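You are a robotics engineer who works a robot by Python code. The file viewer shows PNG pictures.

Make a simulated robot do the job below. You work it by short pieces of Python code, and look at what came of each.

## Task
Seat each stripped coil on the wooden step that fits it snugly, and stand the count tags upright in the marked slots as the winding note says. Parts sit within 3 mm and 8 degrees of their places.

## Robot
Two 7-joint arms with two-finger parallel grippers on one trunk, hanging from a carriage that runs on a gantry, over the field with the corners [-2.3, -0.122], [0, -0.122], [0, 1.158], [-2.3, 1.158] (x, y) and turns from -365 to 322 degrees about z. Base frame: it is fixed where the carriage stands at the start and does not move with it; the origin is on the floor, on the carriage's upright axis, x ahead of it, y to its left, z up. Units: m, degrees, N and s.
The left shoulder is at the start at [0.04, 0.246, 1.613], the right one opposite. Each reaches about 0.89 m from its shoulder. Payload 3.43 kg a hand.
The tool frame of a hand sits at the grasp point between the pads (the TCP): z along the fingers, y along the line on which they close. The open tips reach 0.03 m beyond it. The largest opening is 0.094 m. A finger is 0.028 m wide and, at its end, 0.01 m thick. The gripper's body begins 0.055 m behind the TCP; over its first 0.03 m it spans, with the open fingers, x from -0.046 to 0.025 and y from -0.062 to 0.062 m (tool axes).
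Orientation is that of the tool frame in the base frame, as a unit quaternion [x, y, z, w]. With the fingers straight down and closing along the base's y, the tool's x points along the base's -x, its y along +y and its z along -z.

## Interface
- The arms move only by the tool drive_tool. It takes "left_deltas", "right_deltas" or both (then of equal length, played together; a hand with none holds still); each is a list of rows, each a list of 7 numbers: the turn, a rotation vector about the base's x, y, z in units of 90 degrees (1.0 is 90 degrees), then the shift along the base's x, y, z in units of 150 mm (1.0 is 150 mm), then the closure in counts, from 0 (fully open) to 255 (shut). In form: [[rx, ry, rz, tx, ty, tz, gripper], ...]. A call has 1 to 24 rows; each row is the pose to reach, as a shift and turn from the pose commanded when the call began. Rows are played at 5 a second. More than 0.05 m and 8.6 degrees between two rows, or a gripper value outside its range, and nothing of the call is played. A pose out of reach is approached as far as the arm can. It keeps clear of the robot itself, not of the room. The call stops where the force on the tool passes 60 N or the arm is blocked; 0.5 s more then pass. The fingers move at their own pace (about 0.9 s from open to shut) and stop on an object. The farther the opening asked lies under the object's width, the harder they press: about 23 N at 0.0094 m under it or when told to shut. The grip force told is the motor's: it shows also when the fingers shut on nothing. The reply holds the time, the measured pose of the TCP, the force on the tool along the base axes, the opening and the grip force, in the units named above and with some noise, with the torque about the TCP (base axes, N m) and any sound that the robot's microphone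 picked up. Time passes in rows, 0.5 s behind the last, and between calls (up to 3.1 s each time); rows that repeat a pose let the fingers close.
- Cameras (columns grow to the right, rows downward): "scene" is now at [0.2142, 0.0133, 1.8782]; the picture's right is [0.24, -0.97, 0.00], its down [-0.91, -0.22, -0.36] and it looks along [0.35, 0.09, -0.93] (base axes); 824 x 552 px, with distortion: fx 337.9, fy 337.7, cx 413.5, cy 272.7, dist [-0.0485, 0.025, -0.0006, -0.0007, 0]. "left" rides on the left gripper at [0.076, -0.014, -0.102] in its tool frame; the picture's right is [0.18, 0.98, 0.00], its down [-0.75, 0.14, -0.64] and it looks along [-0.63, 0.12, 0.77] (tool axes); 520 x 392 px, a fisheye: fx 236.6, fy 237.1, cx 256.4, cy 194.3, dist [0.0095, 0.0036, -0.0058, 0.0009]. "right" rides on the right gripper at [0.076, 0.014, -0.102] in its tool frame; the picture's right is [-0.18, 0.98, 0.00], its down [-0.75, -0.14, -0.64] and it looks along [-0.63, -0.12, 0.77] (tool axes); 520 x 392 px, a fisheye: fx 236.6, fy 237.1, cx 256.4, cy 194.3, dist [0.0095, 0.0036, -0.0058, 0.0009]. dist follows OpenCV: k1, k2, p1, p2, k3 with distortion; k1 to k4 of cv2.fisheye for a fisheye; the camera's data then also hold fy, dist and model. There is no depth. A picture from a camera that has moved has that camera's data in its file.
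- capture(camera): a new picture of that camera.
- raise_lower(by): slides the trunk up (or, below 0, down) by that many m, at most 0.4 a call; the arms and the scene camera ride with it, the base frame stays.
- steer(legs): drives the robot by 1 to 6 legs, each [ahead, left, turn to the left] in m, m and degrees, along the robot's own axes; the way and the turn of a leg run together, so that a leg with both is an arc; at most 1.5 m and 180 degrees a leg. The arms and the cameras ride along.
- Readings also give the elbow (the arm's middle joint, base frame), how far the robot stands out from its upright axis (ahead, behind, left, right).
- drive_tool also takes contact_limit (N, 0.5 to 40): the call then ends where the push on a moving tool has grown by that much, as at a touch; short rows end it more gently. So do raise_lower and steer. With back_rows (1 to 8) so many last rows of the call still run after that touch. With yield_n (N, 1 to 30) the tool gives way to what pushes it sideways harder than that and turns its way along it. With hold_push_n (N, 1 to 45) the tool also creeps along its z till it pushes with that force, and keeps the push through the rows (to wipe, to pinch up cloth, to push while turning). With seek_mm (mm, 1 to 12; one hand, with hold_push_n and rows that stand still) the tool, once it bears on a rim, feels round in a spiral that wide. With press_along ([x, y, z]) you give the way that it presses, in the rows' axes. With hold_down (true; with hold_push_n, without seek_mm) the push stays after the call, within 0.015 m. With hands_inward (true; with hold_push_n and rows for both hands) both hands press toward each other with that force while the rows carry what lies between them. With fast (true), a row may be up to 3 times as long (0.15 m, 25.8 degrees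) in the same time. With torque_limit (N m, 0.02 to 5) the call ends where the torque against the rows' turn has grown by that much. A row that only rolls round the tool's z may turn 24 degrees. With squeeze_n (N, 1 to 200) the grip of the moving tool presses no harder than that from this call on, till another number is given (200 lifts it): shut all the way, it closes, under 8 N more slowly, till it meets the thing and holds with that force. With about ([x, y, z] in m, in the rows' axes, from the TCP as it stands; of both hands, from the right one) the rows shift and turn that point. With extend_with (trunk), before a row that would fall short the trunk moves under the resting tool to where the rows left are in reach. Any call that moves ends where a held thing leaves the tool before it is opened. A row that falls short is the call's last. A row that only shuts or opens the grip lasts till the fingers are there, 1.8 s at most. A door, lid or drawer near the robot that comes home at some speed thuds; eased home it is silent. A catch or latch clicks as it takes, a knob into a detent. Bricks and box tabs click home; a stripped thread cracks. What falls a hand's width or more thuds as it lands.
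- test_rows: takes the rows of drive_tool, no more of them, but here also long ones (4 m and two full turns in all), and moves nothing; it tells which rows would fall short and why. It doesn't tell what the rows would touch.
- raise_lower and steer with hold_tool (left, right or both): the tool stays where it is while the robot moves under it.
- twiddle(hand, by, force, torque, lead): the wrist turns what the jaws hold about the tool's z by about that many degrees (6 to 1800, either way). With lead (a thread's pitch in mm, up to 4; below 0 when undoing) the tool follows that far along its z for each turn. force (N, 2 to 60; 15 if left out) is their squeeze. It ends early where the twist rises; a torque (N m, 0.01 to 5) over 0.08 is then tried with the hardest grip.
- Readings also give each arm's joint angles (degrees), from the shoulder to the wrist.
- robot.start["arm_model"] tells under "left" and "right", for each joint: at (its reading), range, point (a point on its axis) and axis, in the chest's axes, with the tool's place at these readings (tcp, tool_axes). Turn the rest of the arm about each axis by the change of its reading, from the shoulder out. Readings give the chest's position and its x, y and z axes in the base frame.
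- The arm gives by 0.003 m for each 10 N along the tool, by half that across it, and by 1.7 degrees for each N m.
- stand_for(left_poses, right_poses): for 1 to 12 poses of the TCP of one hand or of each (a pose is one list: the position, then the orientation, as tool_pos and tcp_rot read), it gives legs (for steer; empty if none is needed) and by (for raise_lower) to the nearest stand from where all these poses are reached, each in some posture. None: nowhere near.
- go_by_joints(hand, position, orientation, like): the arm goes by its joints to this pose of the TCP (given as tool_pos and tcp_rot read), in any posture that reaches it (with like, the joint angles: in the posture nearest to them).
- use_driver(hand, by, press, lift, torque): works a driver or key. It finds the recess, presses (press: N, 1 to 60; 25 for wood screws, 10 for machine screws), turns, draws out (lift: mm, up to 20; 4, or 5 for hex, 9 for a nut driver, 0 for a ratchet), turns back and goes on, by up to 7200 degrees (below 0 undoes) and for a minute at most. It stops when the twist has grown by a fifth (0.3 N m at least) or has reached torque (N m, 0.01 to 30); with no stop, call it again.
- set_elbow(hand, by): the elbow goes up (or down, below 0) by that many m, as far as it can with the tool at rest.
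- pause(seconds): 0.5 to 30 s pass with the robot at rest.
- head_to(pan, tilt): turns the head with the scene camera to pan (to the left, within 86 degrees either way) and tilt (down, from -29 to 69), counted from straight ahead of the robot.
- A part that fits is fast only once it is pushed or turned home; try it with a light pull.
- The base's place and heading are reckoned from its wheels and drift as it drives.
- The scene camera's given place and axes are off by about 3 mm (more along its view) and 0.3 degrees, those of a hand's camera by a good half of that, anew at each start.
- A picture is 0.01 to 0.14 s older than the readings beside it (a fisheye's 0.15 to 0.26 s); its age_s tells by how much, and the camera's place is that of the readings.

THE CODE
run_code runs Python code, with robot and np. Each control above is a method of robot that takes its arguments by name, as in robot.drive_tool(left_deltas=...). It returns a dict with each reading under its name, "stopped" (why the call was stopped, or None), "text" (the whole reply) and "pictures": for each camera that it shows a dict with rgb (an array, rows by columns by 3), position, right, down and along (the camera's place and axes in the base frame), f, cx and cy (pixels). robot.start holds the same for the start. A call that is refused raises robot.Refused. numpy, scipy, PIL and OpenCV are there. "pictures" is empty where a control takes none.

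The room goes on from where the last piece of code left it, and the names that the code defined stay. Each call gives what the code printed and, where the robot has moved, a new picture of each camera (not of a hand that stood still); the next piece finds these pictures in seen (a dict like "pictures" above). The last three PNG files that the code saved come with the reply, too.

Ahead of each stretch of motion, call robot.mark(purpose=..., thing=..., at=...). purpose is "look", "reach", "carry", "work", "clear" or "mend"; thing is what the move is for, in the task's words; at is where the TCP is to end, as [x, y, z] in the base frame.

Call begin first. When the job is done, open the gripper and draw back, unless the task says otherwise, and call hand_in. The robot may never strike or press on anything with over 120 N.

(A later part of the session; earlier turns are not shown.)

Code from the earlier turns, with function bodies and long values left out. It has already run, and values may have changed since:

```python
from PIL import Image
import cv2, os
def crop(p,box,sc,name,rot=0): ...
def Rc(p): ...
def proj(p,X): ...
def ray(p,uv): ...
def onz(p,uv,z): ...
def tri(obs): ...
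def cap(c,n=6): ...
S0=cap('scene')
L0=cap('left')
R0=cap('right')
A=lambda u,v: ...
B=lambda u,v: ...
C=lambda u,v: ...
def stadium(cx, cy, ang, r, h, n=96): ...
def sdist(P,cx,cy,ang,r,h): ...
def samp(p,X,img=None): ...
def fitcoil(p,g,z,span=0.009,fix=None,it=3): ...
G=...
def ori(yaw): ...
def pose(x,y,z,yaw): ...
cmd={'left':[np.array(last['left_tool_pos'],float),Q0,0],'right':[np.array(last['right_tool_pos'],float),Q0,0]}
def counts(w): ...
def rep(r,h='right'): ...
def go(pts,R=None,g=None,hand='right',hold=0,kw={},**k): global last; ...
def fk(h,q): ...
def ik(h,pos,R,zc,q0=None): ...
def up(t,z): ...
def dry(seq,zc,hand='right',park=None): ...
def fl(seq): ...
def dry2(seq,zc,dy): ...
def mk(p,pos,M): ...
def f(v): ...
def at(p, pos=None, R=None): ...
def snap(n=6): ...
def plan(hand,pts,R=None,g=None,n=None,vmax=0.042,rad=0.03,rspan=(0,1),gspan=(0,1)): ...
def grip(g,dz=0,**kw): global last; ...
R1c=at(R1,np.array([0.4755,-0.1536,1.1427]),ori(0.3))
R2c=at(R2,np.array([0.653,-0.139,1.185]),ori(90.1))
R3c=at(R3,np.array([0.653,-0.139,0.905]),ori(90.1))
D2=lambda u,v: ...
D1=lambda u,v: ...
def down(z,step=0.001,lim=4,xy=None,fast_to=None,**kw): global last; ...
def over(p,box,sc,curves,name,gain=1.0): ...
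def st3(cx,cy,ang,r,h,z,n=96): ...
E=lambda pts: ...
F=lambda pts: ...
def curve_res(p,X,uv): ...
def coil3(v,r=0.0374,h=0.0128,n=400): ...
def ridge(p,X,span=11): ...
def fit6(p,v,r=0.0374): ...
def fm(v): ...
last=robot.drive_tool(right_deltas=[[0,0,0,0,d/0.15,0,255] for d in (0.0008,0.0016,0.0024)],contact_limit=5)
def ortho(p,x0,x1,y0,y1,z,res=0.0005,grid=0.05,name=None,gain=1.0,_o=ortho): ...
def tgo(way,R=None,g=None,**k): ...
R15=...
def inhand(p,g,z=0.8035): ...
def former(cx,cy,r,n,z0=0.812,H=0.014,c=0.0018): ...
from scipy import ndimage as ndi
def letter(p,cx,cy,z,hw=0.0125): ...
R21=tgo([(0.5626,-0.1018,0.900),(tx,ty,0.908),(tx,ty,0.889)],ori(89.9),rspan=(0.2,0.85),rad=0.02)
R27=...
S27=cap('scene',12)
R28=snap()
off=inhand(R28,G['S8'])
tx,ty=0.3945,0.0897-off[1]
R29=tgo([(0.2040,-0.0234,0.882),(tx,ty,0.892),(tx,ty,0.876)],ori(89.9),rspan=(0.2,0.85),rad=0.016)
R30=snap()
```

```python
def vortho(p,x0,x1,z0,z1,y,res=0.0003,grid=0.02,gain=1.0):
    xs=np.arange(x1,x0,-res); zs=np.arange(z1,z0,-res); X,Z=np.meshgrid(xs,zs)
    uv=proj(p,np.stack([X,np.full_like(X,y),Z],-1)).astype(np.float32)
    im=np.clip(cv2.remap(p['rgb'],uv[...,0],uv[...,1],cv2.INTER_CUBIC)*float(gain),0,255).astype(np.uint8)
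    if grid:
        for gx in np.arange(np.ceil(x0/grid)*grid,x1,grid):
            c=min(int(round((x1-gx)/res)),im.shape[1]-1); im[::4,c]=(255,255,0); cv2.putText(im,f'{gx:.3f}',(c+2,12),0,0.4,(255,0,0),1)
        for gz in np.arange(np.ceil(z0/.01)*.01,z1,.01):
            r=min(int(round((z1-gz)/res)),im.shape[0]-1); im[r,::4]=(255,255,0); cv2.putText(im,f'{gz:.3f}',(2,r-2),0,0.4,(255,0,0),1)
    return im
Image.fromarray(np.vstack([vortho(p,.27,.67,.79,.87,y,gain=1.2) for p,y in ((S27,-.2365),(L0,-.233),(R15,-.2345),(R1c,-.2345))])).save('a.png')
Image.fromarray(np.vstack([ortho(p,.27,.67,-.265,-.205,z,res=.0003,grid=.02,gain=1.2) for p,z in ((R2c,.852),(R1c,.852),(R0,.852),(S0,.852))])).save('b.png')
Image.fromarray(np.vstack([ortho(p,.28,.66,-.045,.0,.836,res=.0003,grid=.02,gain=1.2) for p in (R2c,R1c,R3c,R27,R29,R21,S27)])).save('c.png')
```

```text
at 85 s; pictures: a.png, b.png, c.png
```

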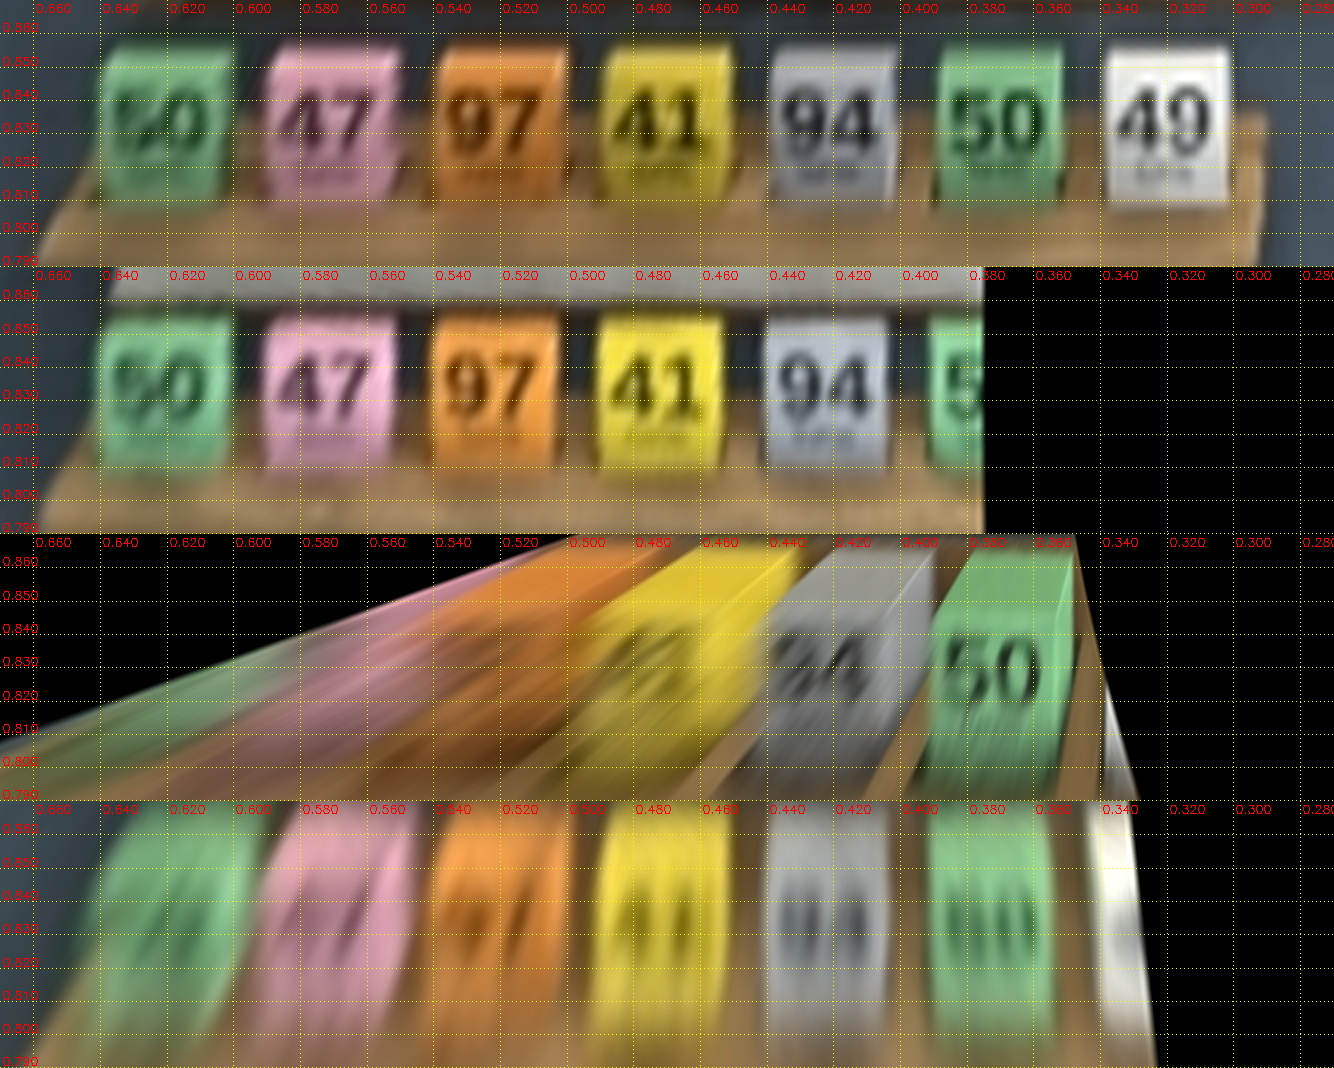

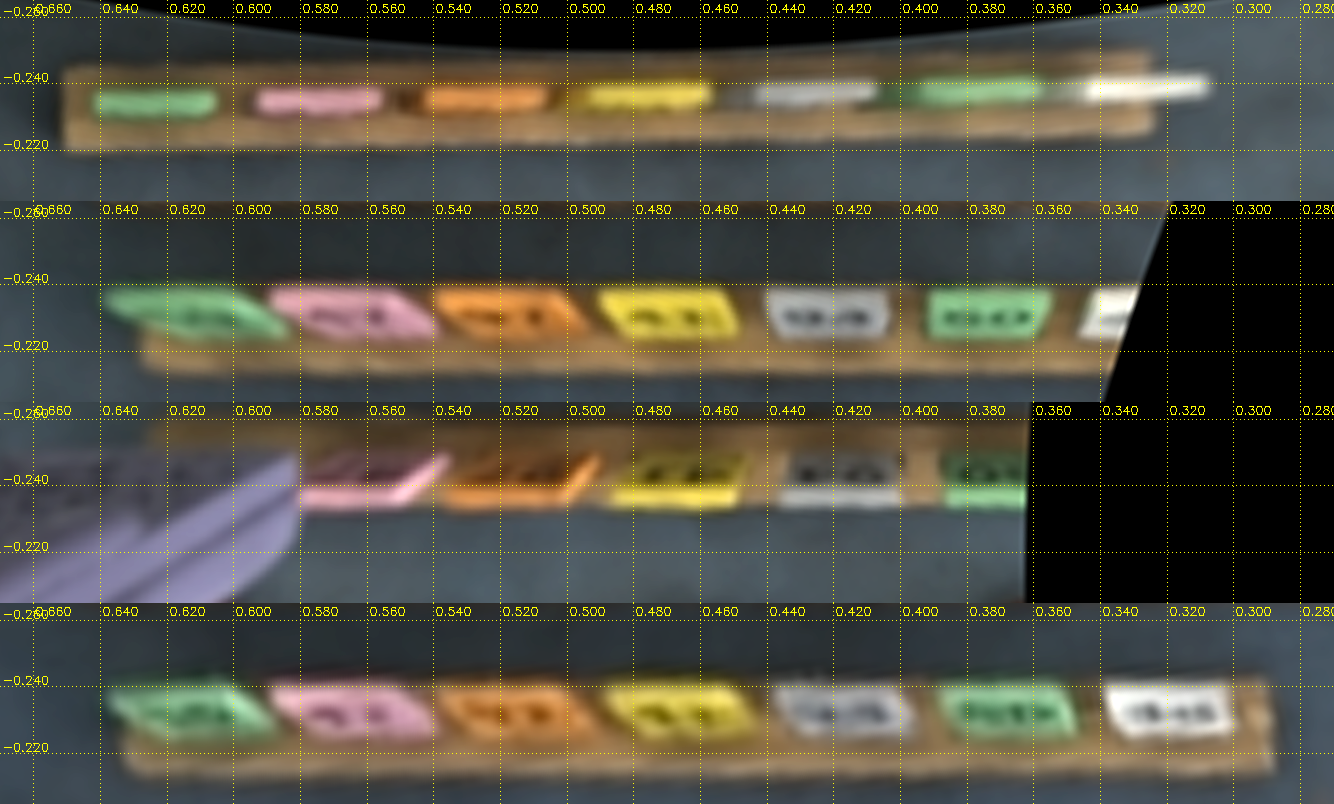

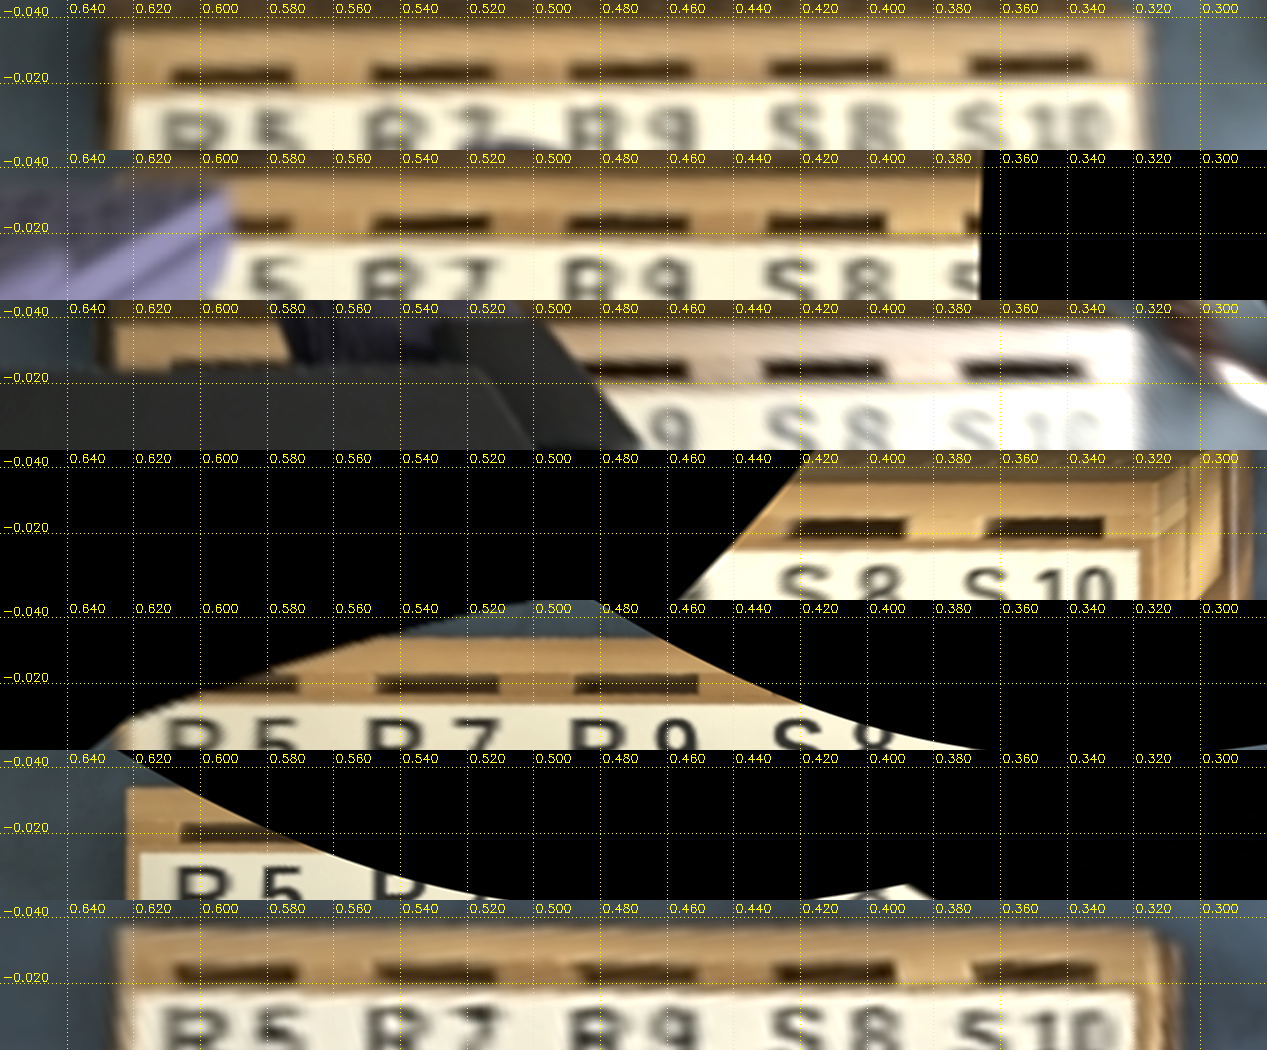

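```python
TX={'50a':0.6215,'97':0.5215,'41':0.4715,'50b':0.3715,'49':0.3215}; SX={'R5':0.589,'R7':0.529,'R9':0.469,'S8':0.409,'S10':0.349}
order=[('50a','R9'),('97','S8'),('41','R7'),('50b','S10'),('49','R5')]
sq=[(0.5,-0.1,0.92,40)]
for t_,s_ in order: sq+=[(TX[t_],-.235,.92,0),(TX[t_],-.235,.92 if t_=='50a' else .86,0),(SX[s_],-.021,.92,0),(SX[s_],-.021,.875,0)]
for zc in (1.393,1.42): dry(sq,zc)
robot.mark(purpose='clear',thing='stripped coil for step S8',at=[0.3945,0.0887,0.895])
grip(counts(0.086))
robot.mark(purpose='reach',thing='count tag 50 for slot R9',at=[0.6215,-0.235,0.861])
R31=tgo([(0.3945,0.0887,0.897),(0.6215,-0.235,0.905),(0.6215,-0.235,0.888)],ori(0),counts(0.030),rspan=(0.1,0.96),gspan=(0.2,0.7),rad=0.016)
a=ortho(R31,0.53,0.68,-0.27,-0.2,0.850,res=0.00012,grid=0.01,gain=1.2)
b=ortho(R31,0.53,0.68,-0.27,-0.2,0.812,res=0.00012,grid=0.01,gain=1.2)
Image.fromarray(np.vstack([a,b])).save('a.png')
```

```text
every row is in reach
every row is in reach
right pos [0.3945, 0.0876, 0.8555] rpy [ 0.    0.   89.84] F [-0.4, -0.2, 0.2] M [0.0, 0.01, 0.02] w 0.0858 gf 0.1 stop None
   | left_mean force: [-0.12, 0.01, -0.01]
   | right_mean force: [0.01, -0.04, 0.19]
   | right joints allow a turn about the tool's z of: [290.0, -70.0]
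right pos [0.6222, -0.2378, 0.8881] rpy [0.23 0.23 0.23] F [-0.3, 0.3, 0.0] M [0.01, 0.0, -0.03] w 0.0298 gf 0.0 stop None
   | right joints allow a turn about the tool's z of: [250.0, -210.0]
   q [42.0, 12.6, 13.5, 46.7, 8.8, -90.4, -27.0] chest z 1.3332
   cmd [ 0.6215 -0.235   0.888 ] cam->tcp [ 0.6234 -0.2371  0.8883] [0.12 0.34 0.27]
at 91 s; pictures: scene, right, a.png
```

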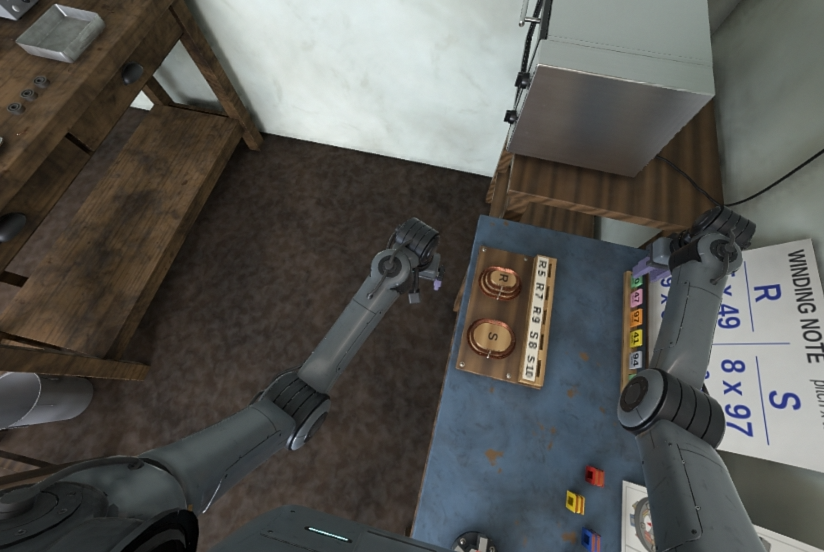

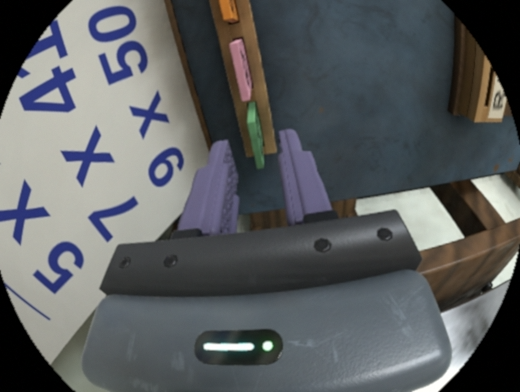

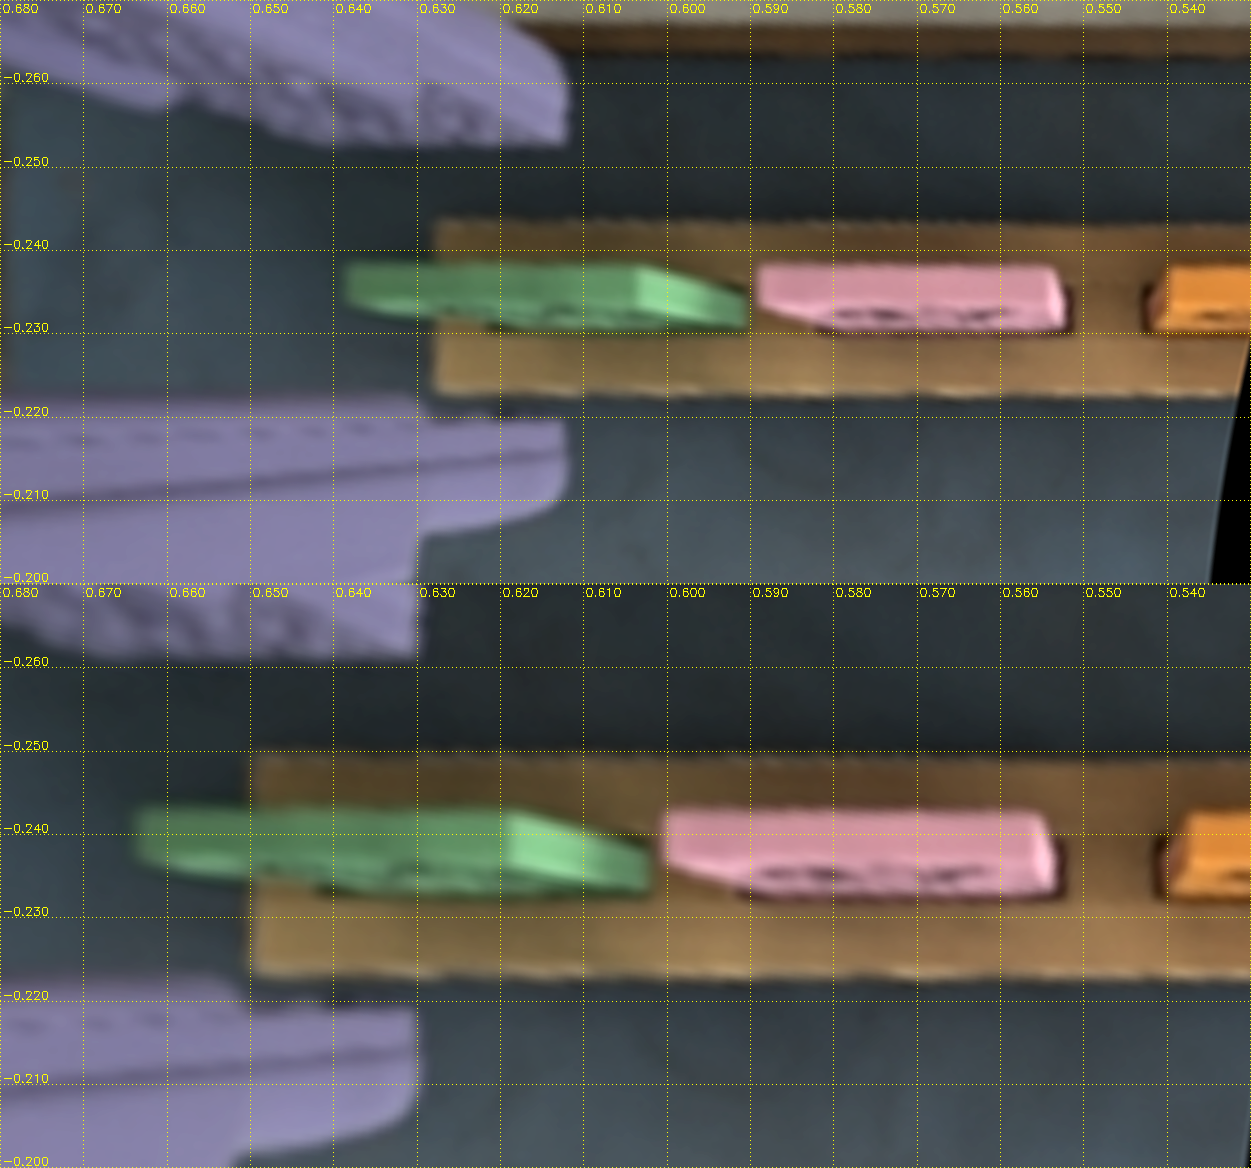

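```python
go([(0.6210,-0.2355,0.861)],ori(-0.1))
R32=snap()
grip(255,squeeze_n=20)
R33=snap()
assert 0.0015<last['right_width']<0.007
robot.mark(purpose='carry',thing='count tag 50 for slot R9',at=[0.469,-0.021,0.875])
last=robot.raise_lower(by=0.06); rep(last); cmd['right'][0][2]+=0.06
R34=tgo([(0.469,-0.021,0.915),(0.469,-0.021,0.900)],ori(0),rad=0.012)
def tagview(p,zs,name='a.png',span=(0.09,0.06)):
    x,y,z=cmd['right'][0]
    Image.fromarray(np.vstack([ortho(p,x-span[0],x+span[1],y-.025,y+.025,q,res=0.00011,grid=0.01,gain=1.2) for q in zs])).save(name)
tagview(R34,(0.834,0.841))
Image.fromarray(np.hstack([over(p,(220,80,295,230),7,[],None,1.2) for p in (R32,R33,R34)])).save('b.png')
```

```text
right pos [0.6203, -0.2361, 0.8615] rpy [0.23 0.34 0.23] F [-0.8, -0.5, -0.4] M [-0.01, 0.04, 0.0] w 0.0298 gf 0.1 stop None
   | right joints allow a turn about the tool's z of: [240.0, -200.0]
   cmd [ 0.621  -0.2355  0.861 ] cam->tcp [ 0.6218 -0.2365  0.8623] [0.01 0.24 0.2 ]
right pos [0.6221, -0.2371, 0.8615] rpy [0.23 0.23 0.12] F [-0.1, 0.4, -0.7] M [-0.02, 0.0, 0.04] w 0.004 gf 22.9 stop None
   | left_mean force: [-0.11, 0.11, -0.04]
   | right_mean force: [-0.15, 0.13, -0.02]
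   | right joints allow a turn about the tool's z of: [240.0, -200.0]
   cmd [ 0.621  -0.2355  0.861 ] cam->tcp [ 0.6227 -0.2368  0.8606] [0.06 0.31 0.06]
right pos [0.621, -0.236, 0.9214] rpy [0.23 0.34 0.12] F [-0.2, 0.5, -0.8] M [-0.03, 0.02, -0.01] w 0.004 gf 23.1 stop None
right pos [0.4692, -0.0231, 0.9011] rpy [0.11 0.11 0.11] F [-0.7, 0.0, -0.8] M [0.04, -0.01, -0.03] w 0.004 gf 22.9 stop None
   | right joints allow a turn about the tool's z of: [220.0, -230.0]
   q [6.9, 2.6, -7.6, 93.2, 19.6, -100.3, -11.8] chest z 1.3931
   cmd [ 0.469 -0.021  0.9  ] cam->tcp [ 0.4694 -0.0227  0.9003] [-0.03  0.09  0.18]
at 99 s; pictures: scene, right, left, a.png, b.png
```

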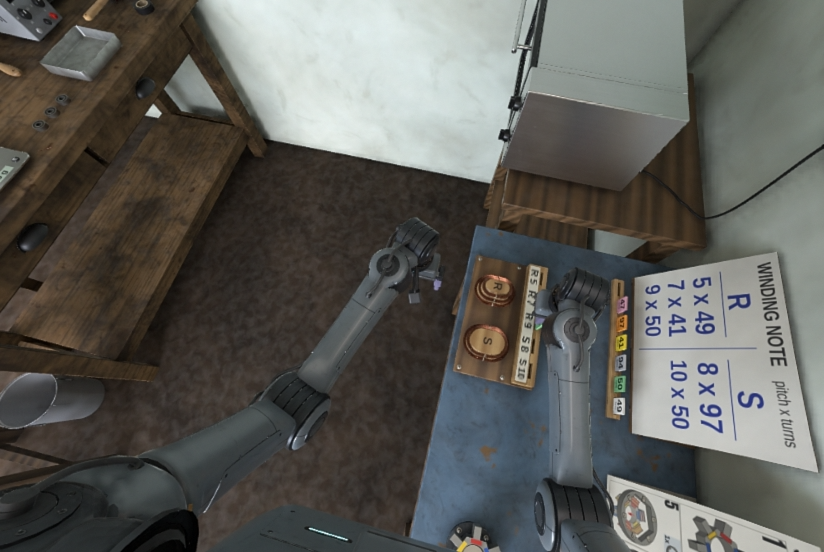

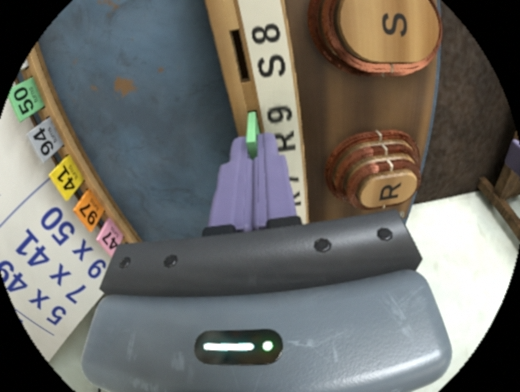

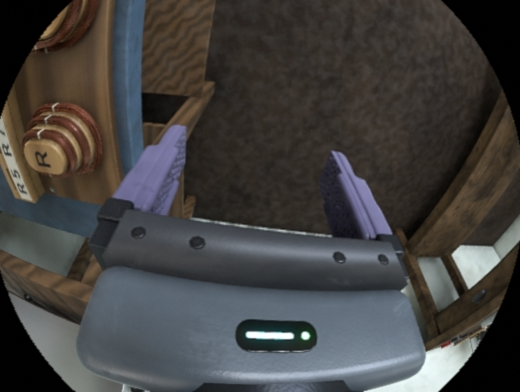

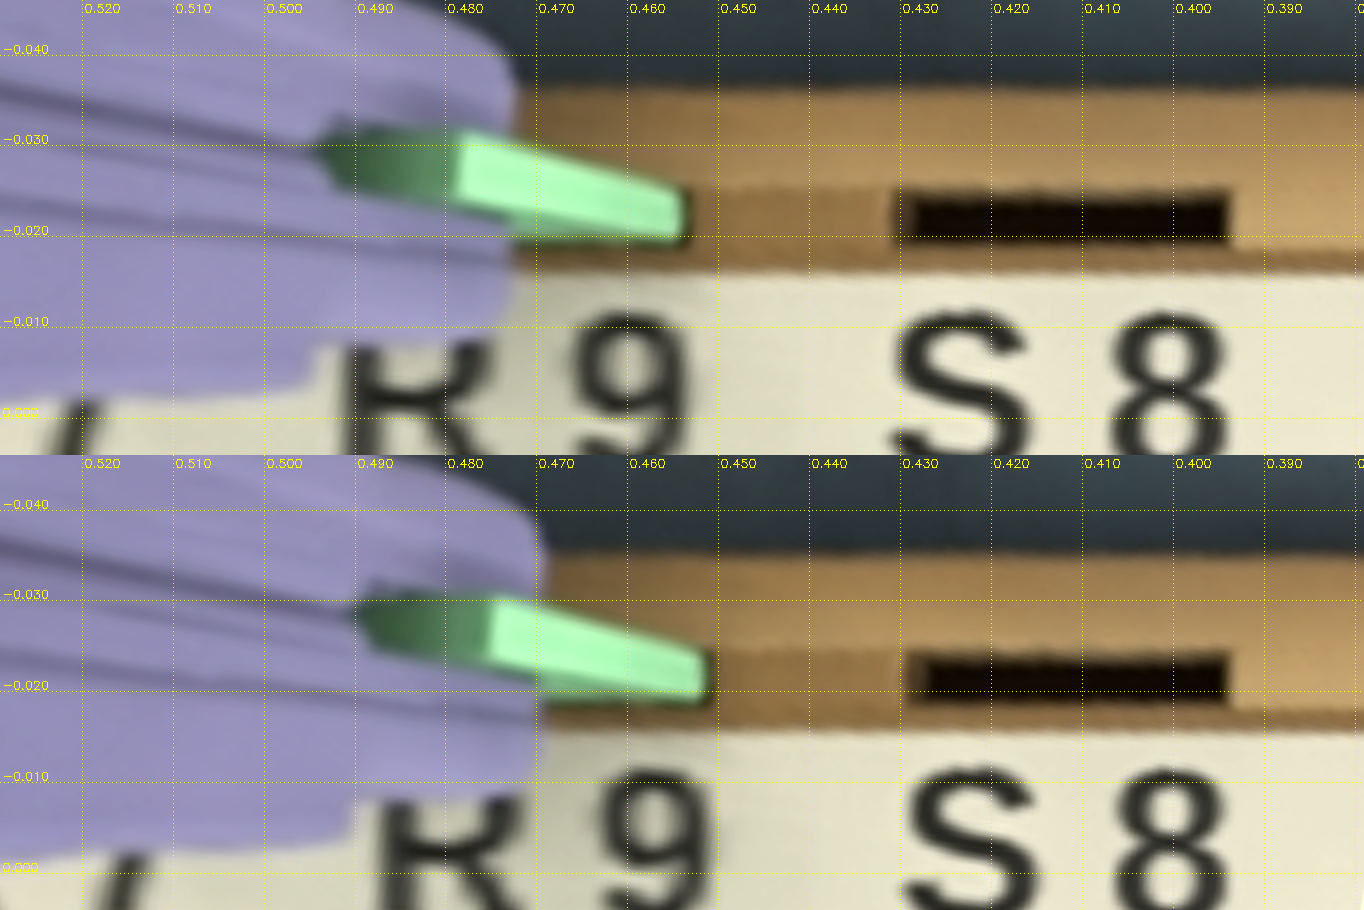

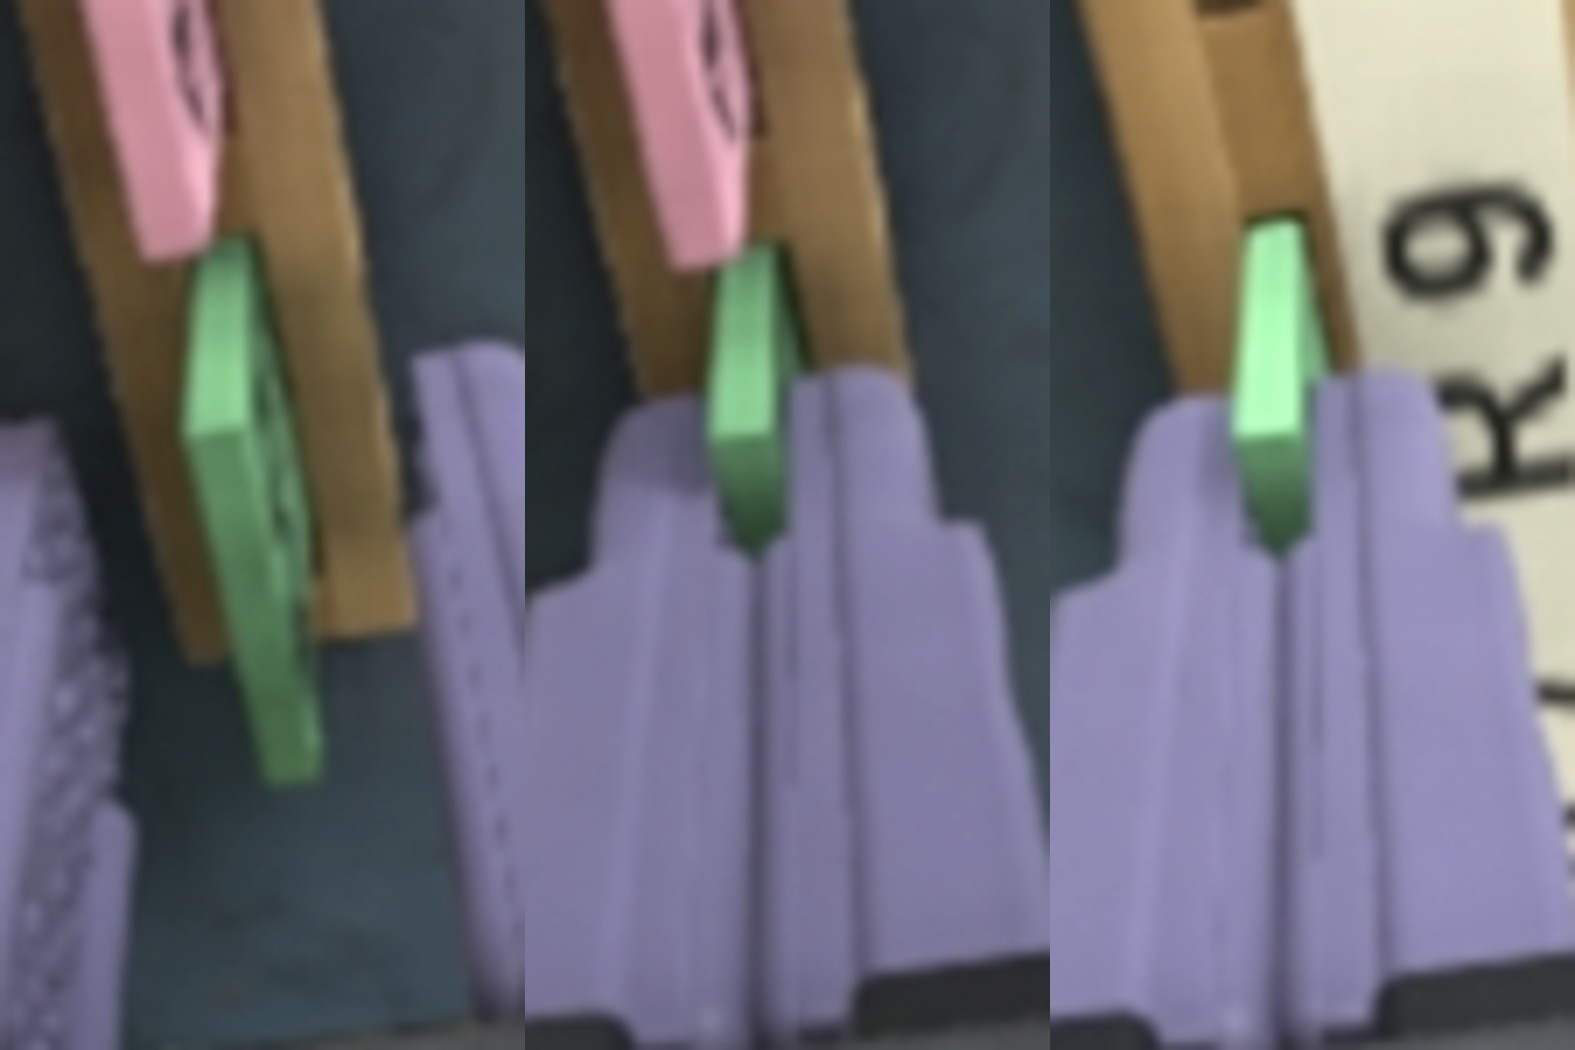

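```python
R35=tgo([(0.4726,-0.0217,0.8942)],n=4)
tagview(R35,(0.832,0.836))
```

```text
right pos [0.4735, -0.0232, 0.8961] rpy [0.11 0.11 0.11] F [0.3, -0.8, 0.0] M [0.02, -0.04, 0.02] w 0.004 gf 23.1 stop None
   | right joints allow a turn about the tool's z of: [230.0, -230.0]
   q [7.5, 2.2, -7.1, 91.5, 19.4, -99.3, -12.1] chest z 1.3931
   cmd [ 0.4726 -0.0217  0.8942] cam->tcp [ 0.4743 -0.023   0.8954] [0.04 0.14 0.09]
at 100 s; pictures: scene, right, a.png
```

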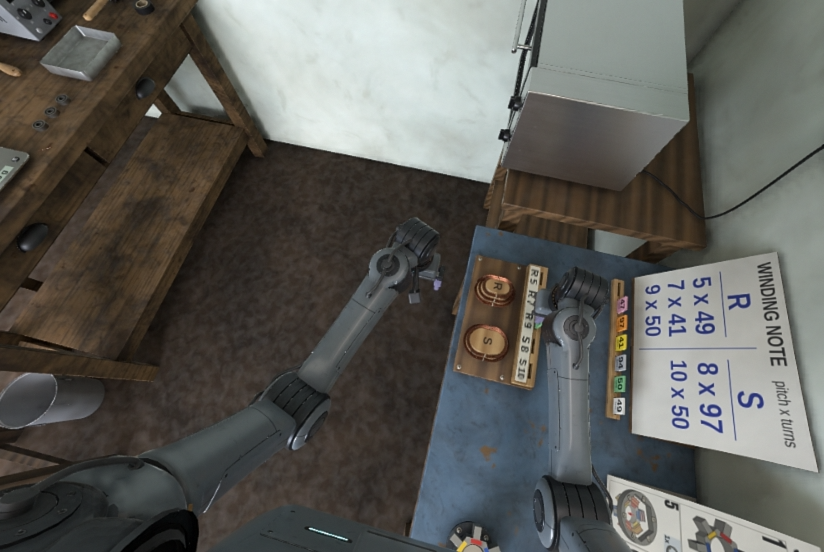

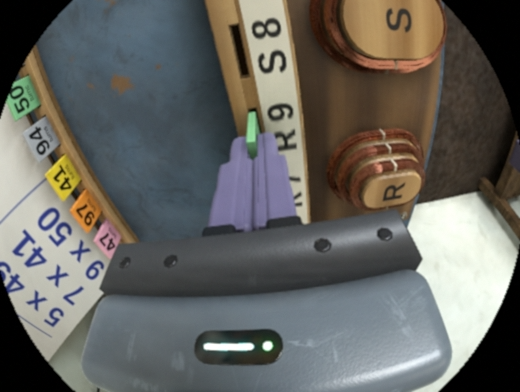

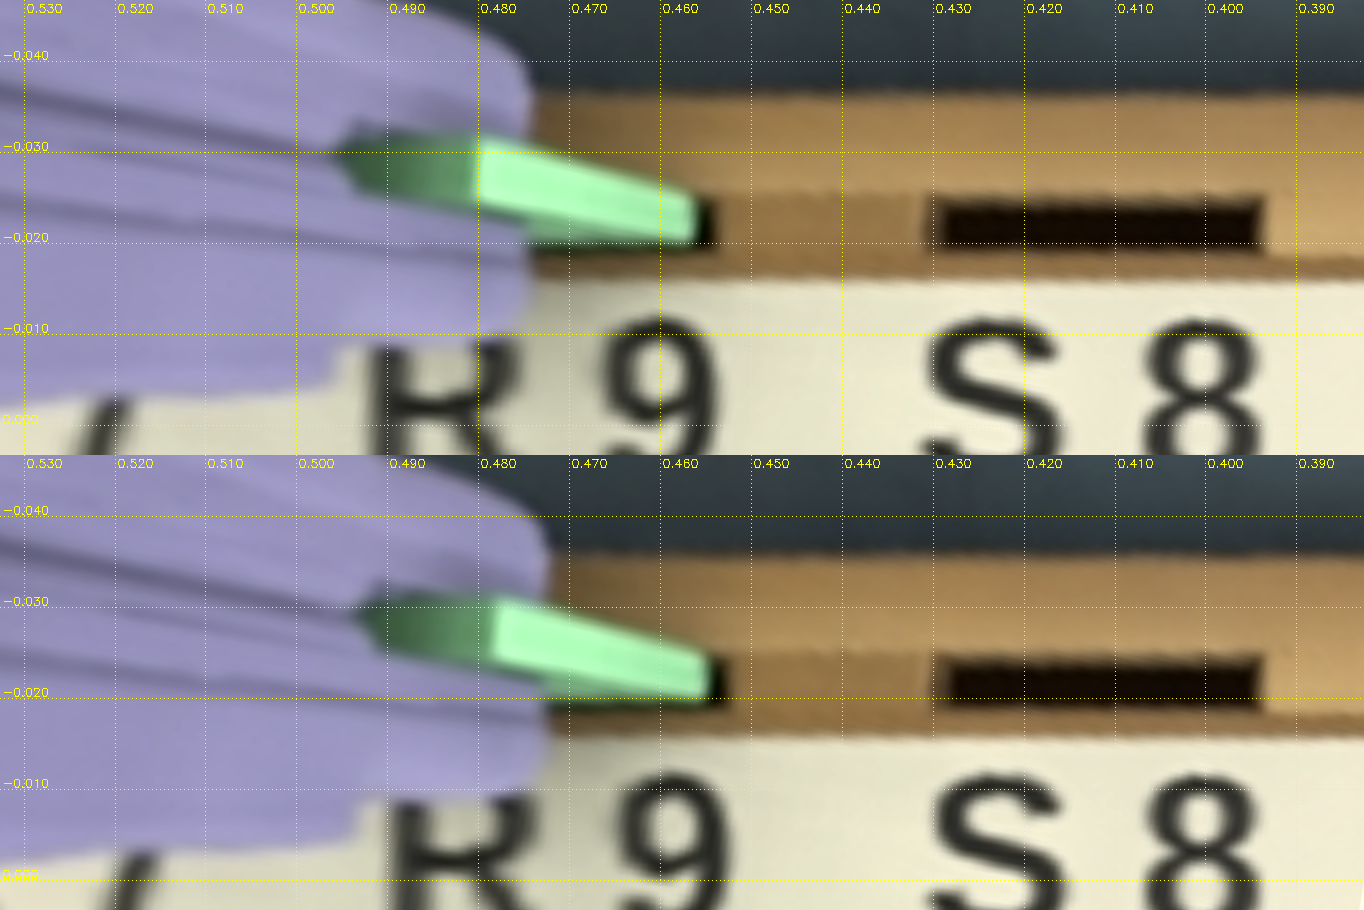

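```python
down(0.865,lim=5,xy=(0.4727,-0.0216),step=0.0013)
R36=snap(); tagview(R36,(0.832,))
```

```text
rows z [0.8929 0.8917 0.8904 0.8891 0.8879 0.8866 0.8853 0.884  0.8828 0.8815 0.8802 0.879  0.8777 0.8764 0.8752 0.8739 0.8726 0.8713 0.8701 0.8688 0.8675 0.8663
 0.865 ]
right pos [0.4735, -0.0235, 0.8933] rpy [0.11 0.11 0.11] F [-0.3, -0.1, 0.0] M [-0.01, 0.03, -0.02] w 0.004 gf 23.1 stop stopped in row 5 (right hand): the force on the tool changed by as much as was asked; the commanded pose now lies on the row's line, as far along as the tool got
   | right joints allow a turn about the tool's z of: [230.0, -230.0]
   | stopped in row 5 (right hand): the force on the tool changed by as much as was asked; the commanded pose now lies on the row's line, as far along as the tool got
   cmd [ 0.4727 -0.0216  0.8933] cam->tcp [ 0.4741 -0.0229  0.8927] [-0.03  0.17  0.06]
at 101 s; pictures: scene, a.png
```

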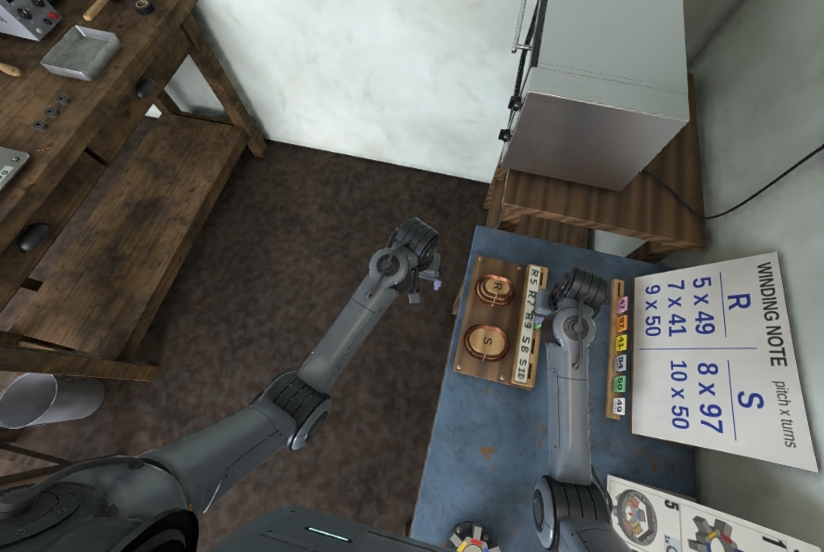

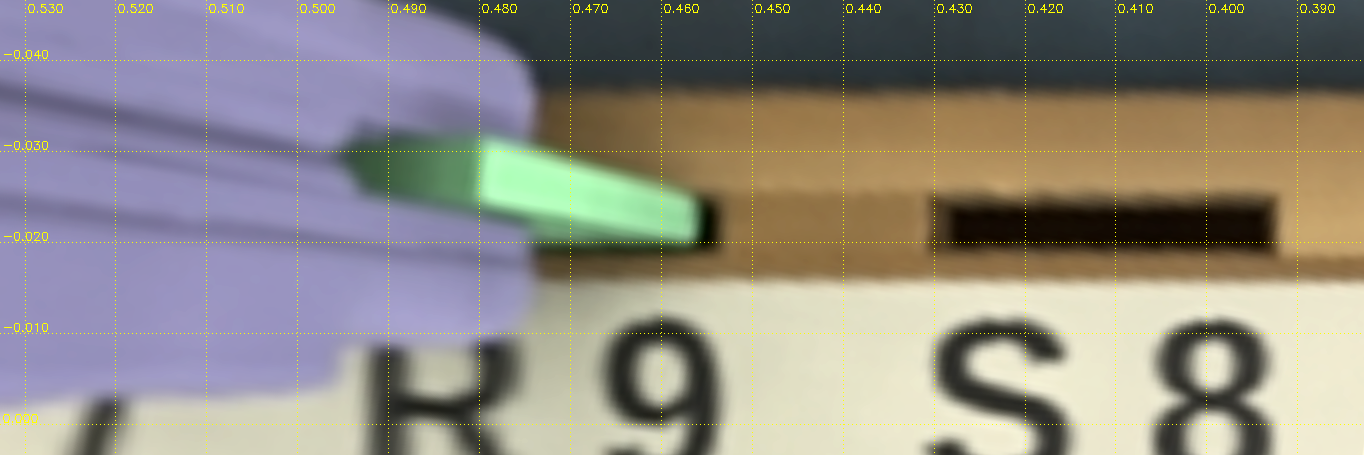

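```python
def prof(p,a,b,w,z,n=9):
    a=np.array(a);b=np.array(b); L=np.linalg.norm(b-a); t=np.arange(0,L,2.5e-4); d=(b-a)/L; nn=np.array([-d[1],d[0]])
    Q=a+d*t[:,None,None]+nn*np.linspace(-w,w,n)[None,:,None]
    c=samp(p,np.concatenate([Q,np.full(Q.shape[:2]+(1,),z)],-1)).mean(1); return a+d*t[:,None],c
def edges(p,a,b,w,z,ch=1,th=3):
    P,c=prof(p,a,b,w,z); g=np.gradient(ndi.gaussian_filter1d(c[:,ch],1.2)); m=np.abs(g); k=int(abs(b[1]-a[1])>abs(b[0]-a[0])); out=[]
    for i in range(1,len(g)-1):
        if m[i]>th and m[i]>=m[i-1] and m[i]>m[i+1]:
            o=0.5*(m[i-1]-m[i+1])/(m[i-1]-2*m[i]+m[i+1]); out.append((round(float(P[i,k]+o*(P[1,k]-P[0,k])),5),int(g[i])))
    return out
Rz=at(R36,np.array([0.4727,-0.0216,0.8922]))
print('slot x',edges(Rz,(0.385,-.022),(0.462,-.022),.001,.832))
for x in (.40,.412,.424): print('slot y',x,edges(Rz,(x,-.04),(x,-.012),.003,.832))
for x in (.4572,.460,.466,.472): print('tag y',x,edges(Rz,(x,-.04),(x,-.012),.0004,.832))
print('tag top x',edges(R31,(0.535,-.236),(0.65,-.236),.001,.849),edges(R31,(0.535,-.236),(0.65,-.236),.001,.849,ch=0))
print('tag top x',edges(R32,(0.545,-.236),(0.65,-.236),.001,.849))
print('tag top y',edges(R32,(0.637,-.245),(0.637,-.225),.0005,.849))
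ortho(Rz,0.42,0.485,-0.04,-0.01,0.832,res=0.00005,grid=0.005,gain=1.2,name='a.png');
```

```text
slot x [(0.39236, -14), (0.428, 6), (0.43023, 8), (0.45326, -9), (0.45559, 20)]
slot y 0.4 [(-0.036, 7), (-0.0249, -9), (-0.0243, -9), (-0.01904, 10), (-0.01557, 13)]
slot y 0.412 [(-0.03594, 7), (-0.02406, -10), (-0.01906, 10), (-0.01559, 13)]
slot y 0.424 [(-0.0363, 7), (-0.02466, -10), (-0.01918, 10), (-0.01565, 13)]
tag y 0.4572 [(-0.03626, 5), (-0.02497, 10), (-0.02001, -17), (-0.01814, 4), (-0.01579, 10)]
tag y 0.46 [(-0.03621, 5), (-0.02608, 11), (-0.02022, -18), (-0.01813, 4), (-0.01569, 10), (-0.01247, -5)]
tag y 0.466 [(-0.03624, 3), (-0.02781, 16), (-0.0217, -11), (-0.02014, -11), (-0.01815, 3), (-0.01565, 9)]
tag y 0.472 [(-0.0296, 15), (-0.02312, -11), (-0.01995, -10), (-0.01574, 8)]
tag top x [(0.53966, -7), (0.54115, -5), (0.54307, 4), (0.55295, 16), (0.55455, -4), (0.58939, -8), (0.5958, 5), (0.60389, -6), (0.63917, -4)] [(0.53975, -12), (0.54314, 4), (0.55295, 20), (0.55461, -4), (0.58943, -12), (0.60392, -5), (0.63917, -3)]
tag top x [(0.55324, 19), (0.55468, -7), (0.58883, -9), (0.59636, 4), (0.60318, -8), (0.63768, -4)]
tag top y [(-0.2382, 4), (-0.23344, -4)]
at 101 s; pictures: a.png
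```

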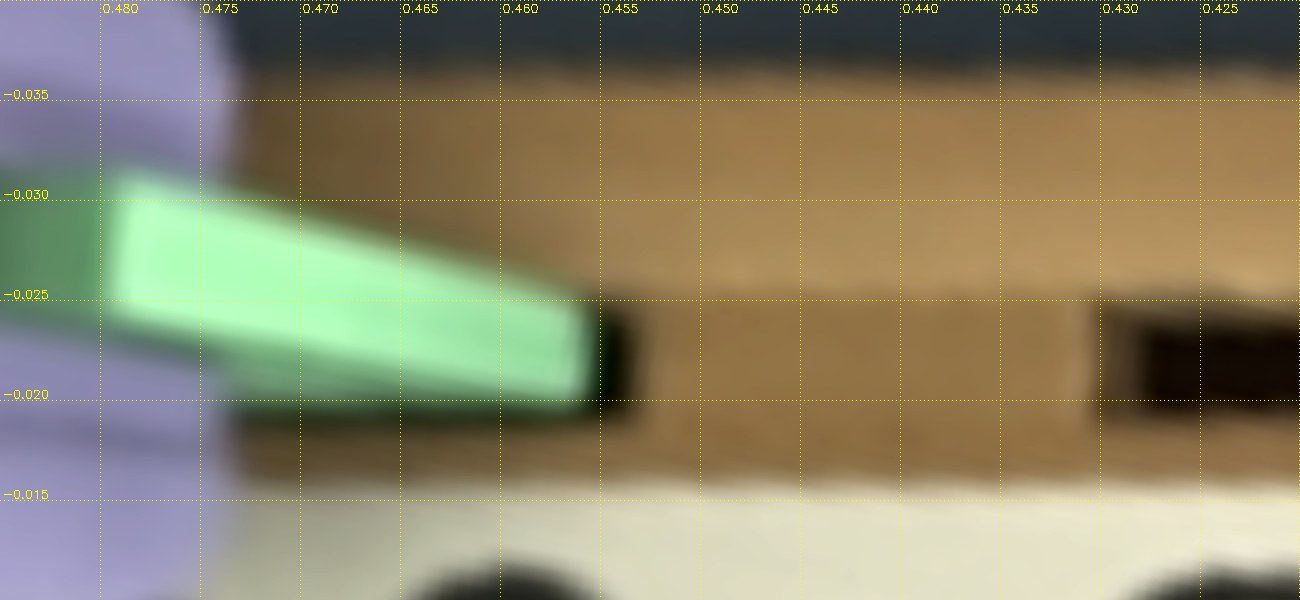

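```python
cmd['right'][0][2]=0.8922
robot.mark(purpose='mend',thing='count tag 50 for slot R9',at=[0.4712,-0.0212,0.893])
R37=tgo([(0.4712,-0.0212,0.8932)],n=3)
ZR=0.8344
def lineup(p,sx):
    x,y,z=cmd['right'][0]; zb=z-0.0578
    print('slot x',edges(p,(sx-.085,-.0215),(sx-.008,-.0215),.001,ZR))
    print('rail y',edges(p,(sx-.03,-.042),(sx-.03,-.010),.004,ZR))
    print('tag x',edges(p,(x-.024,y),(x-.012,y),.001,zb))
    print('tag y',edges(p,(x-.0145,y-.006),(x-.0145,y+.007),.0004,zb))
lineup(R37,0.471)
ortho(R37,0.42,0.485,-0.04,-0.01,ZR,res=0.00005,grid=0.005,gain=1.2,name='a.png');
```

```text
right pos [0.4717, -0.0222, 0.8945] rpy [0.11 0.11 0.11] F [0.5, -0.2, -0.3] M [-0.01, -0.03, -0.01] w 0.004 gf 23.2 stop None
   | right joints allow a turn about the tool's z of: [230.0, -230.0]
   q [7.2, 2.1, -7.2, 91.7, 19.4, -99.2, -12.0] chest z 1.3931
   cmd [ 0.4712 -0.0212  0.8932] cam->tcp [ 0.4724 -0.0223  0.8931] [0.01 0.24 0.11]
slot x [(0.39228, -13), (0.42744, 6), (0.42978, 6), (0.45199, -6), (0.45383, 18)]
rail y [(-0.03576, 6), (-0.02507, -3), (-0.01534, 12)]
tag x [(0.45167, -6), (0.45349, 18)]
tag y [(-0.02508, 11), (-0.01958, -17), (-0.01761, 3), (-0.01528, 10)]
at 102 s; pictures: scene, a.png
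```

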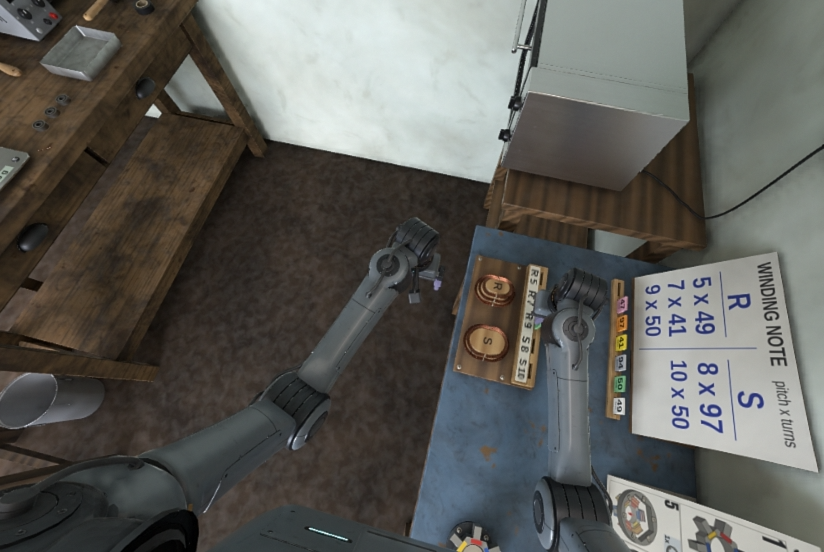

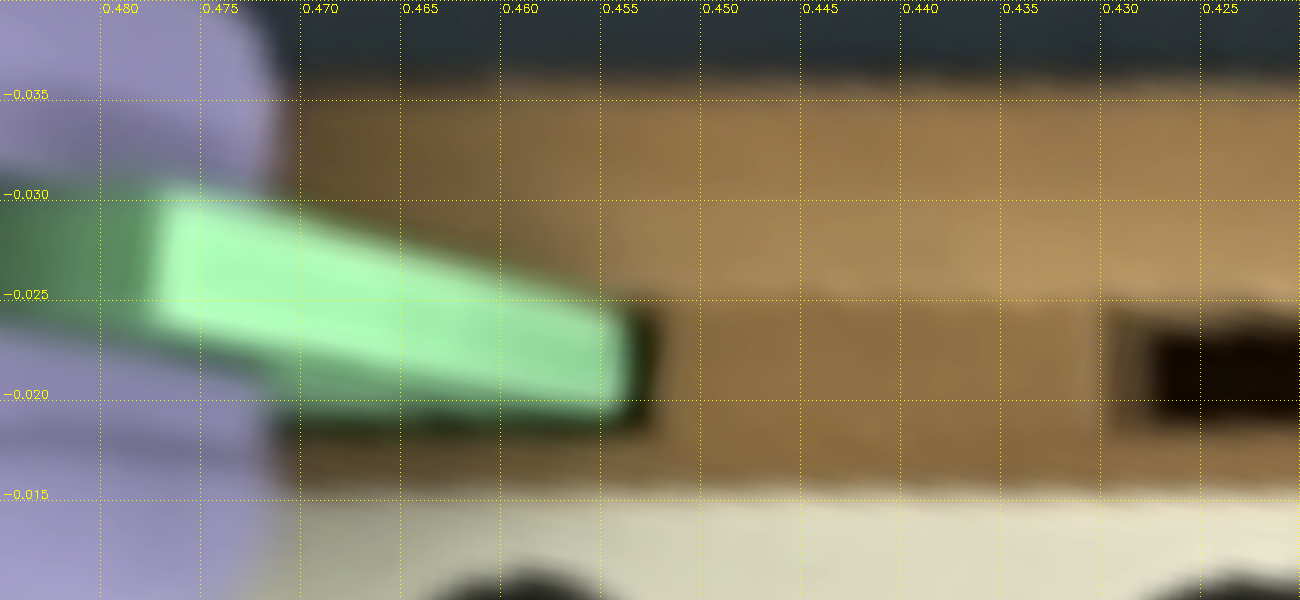

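```python
robot.mark(purpose='carry',thing='count tag 50 for slot R9',at=[0.4708,-0.021,0.875])
down(0.866,lim=6,xy=(0.4708,-0.0210),step=0.0013)
R38=snap(); tagview(R38,(ZR,)); lineup(R38,.471)
```

```text
rows z [0.8919 0.8906 0.8893 0.888  0.8867 0.8854 0.8841 0.8828 0.8815 0.8802 0.879  0.8777 0.8764 0.8751 0.8738 0.8725 0.8712 0.8699 0.8686 0.8673 0.866 ]
right pos [0.4712, -0.0222, 0.8821] rpy [0.11 0.11 0.11] F [1.0, -0.3, 0.4] M [0.02, 0.01, -0.02] w 0.004 gf 23.4 stop stopped in row 12 (right hand): the force on the tool changed by as much as was asked; the commanded pose now lies on the row's line, as far along as the tool got
   | right joints allow a turn about the tool's z of: [230.0, -230.0]
   | stopped in row 12 (right hand): the force on the tool changed by as much as was asked; the commanded pose now lies on the row's line, as far along as the tool got
   cmd [ 0.4708 -0.021   0.8821] cam->tcp [ 0.4722 -0.0223  0.8814] [-0.01  0.07  0.07]
slot x [(0.3931, -12), (0.42799, 7), (0.4305, 7), (0.45329, 8)]
rail y [(-0.03612, 6), (-0.02551, -3), (-0.01582, 12)]
tag x [(0.45707, 5)]
tag y [(-0.02012, -3), (-0.01645, 12)]
at 105 s; pictures: scene, right, a.png
```

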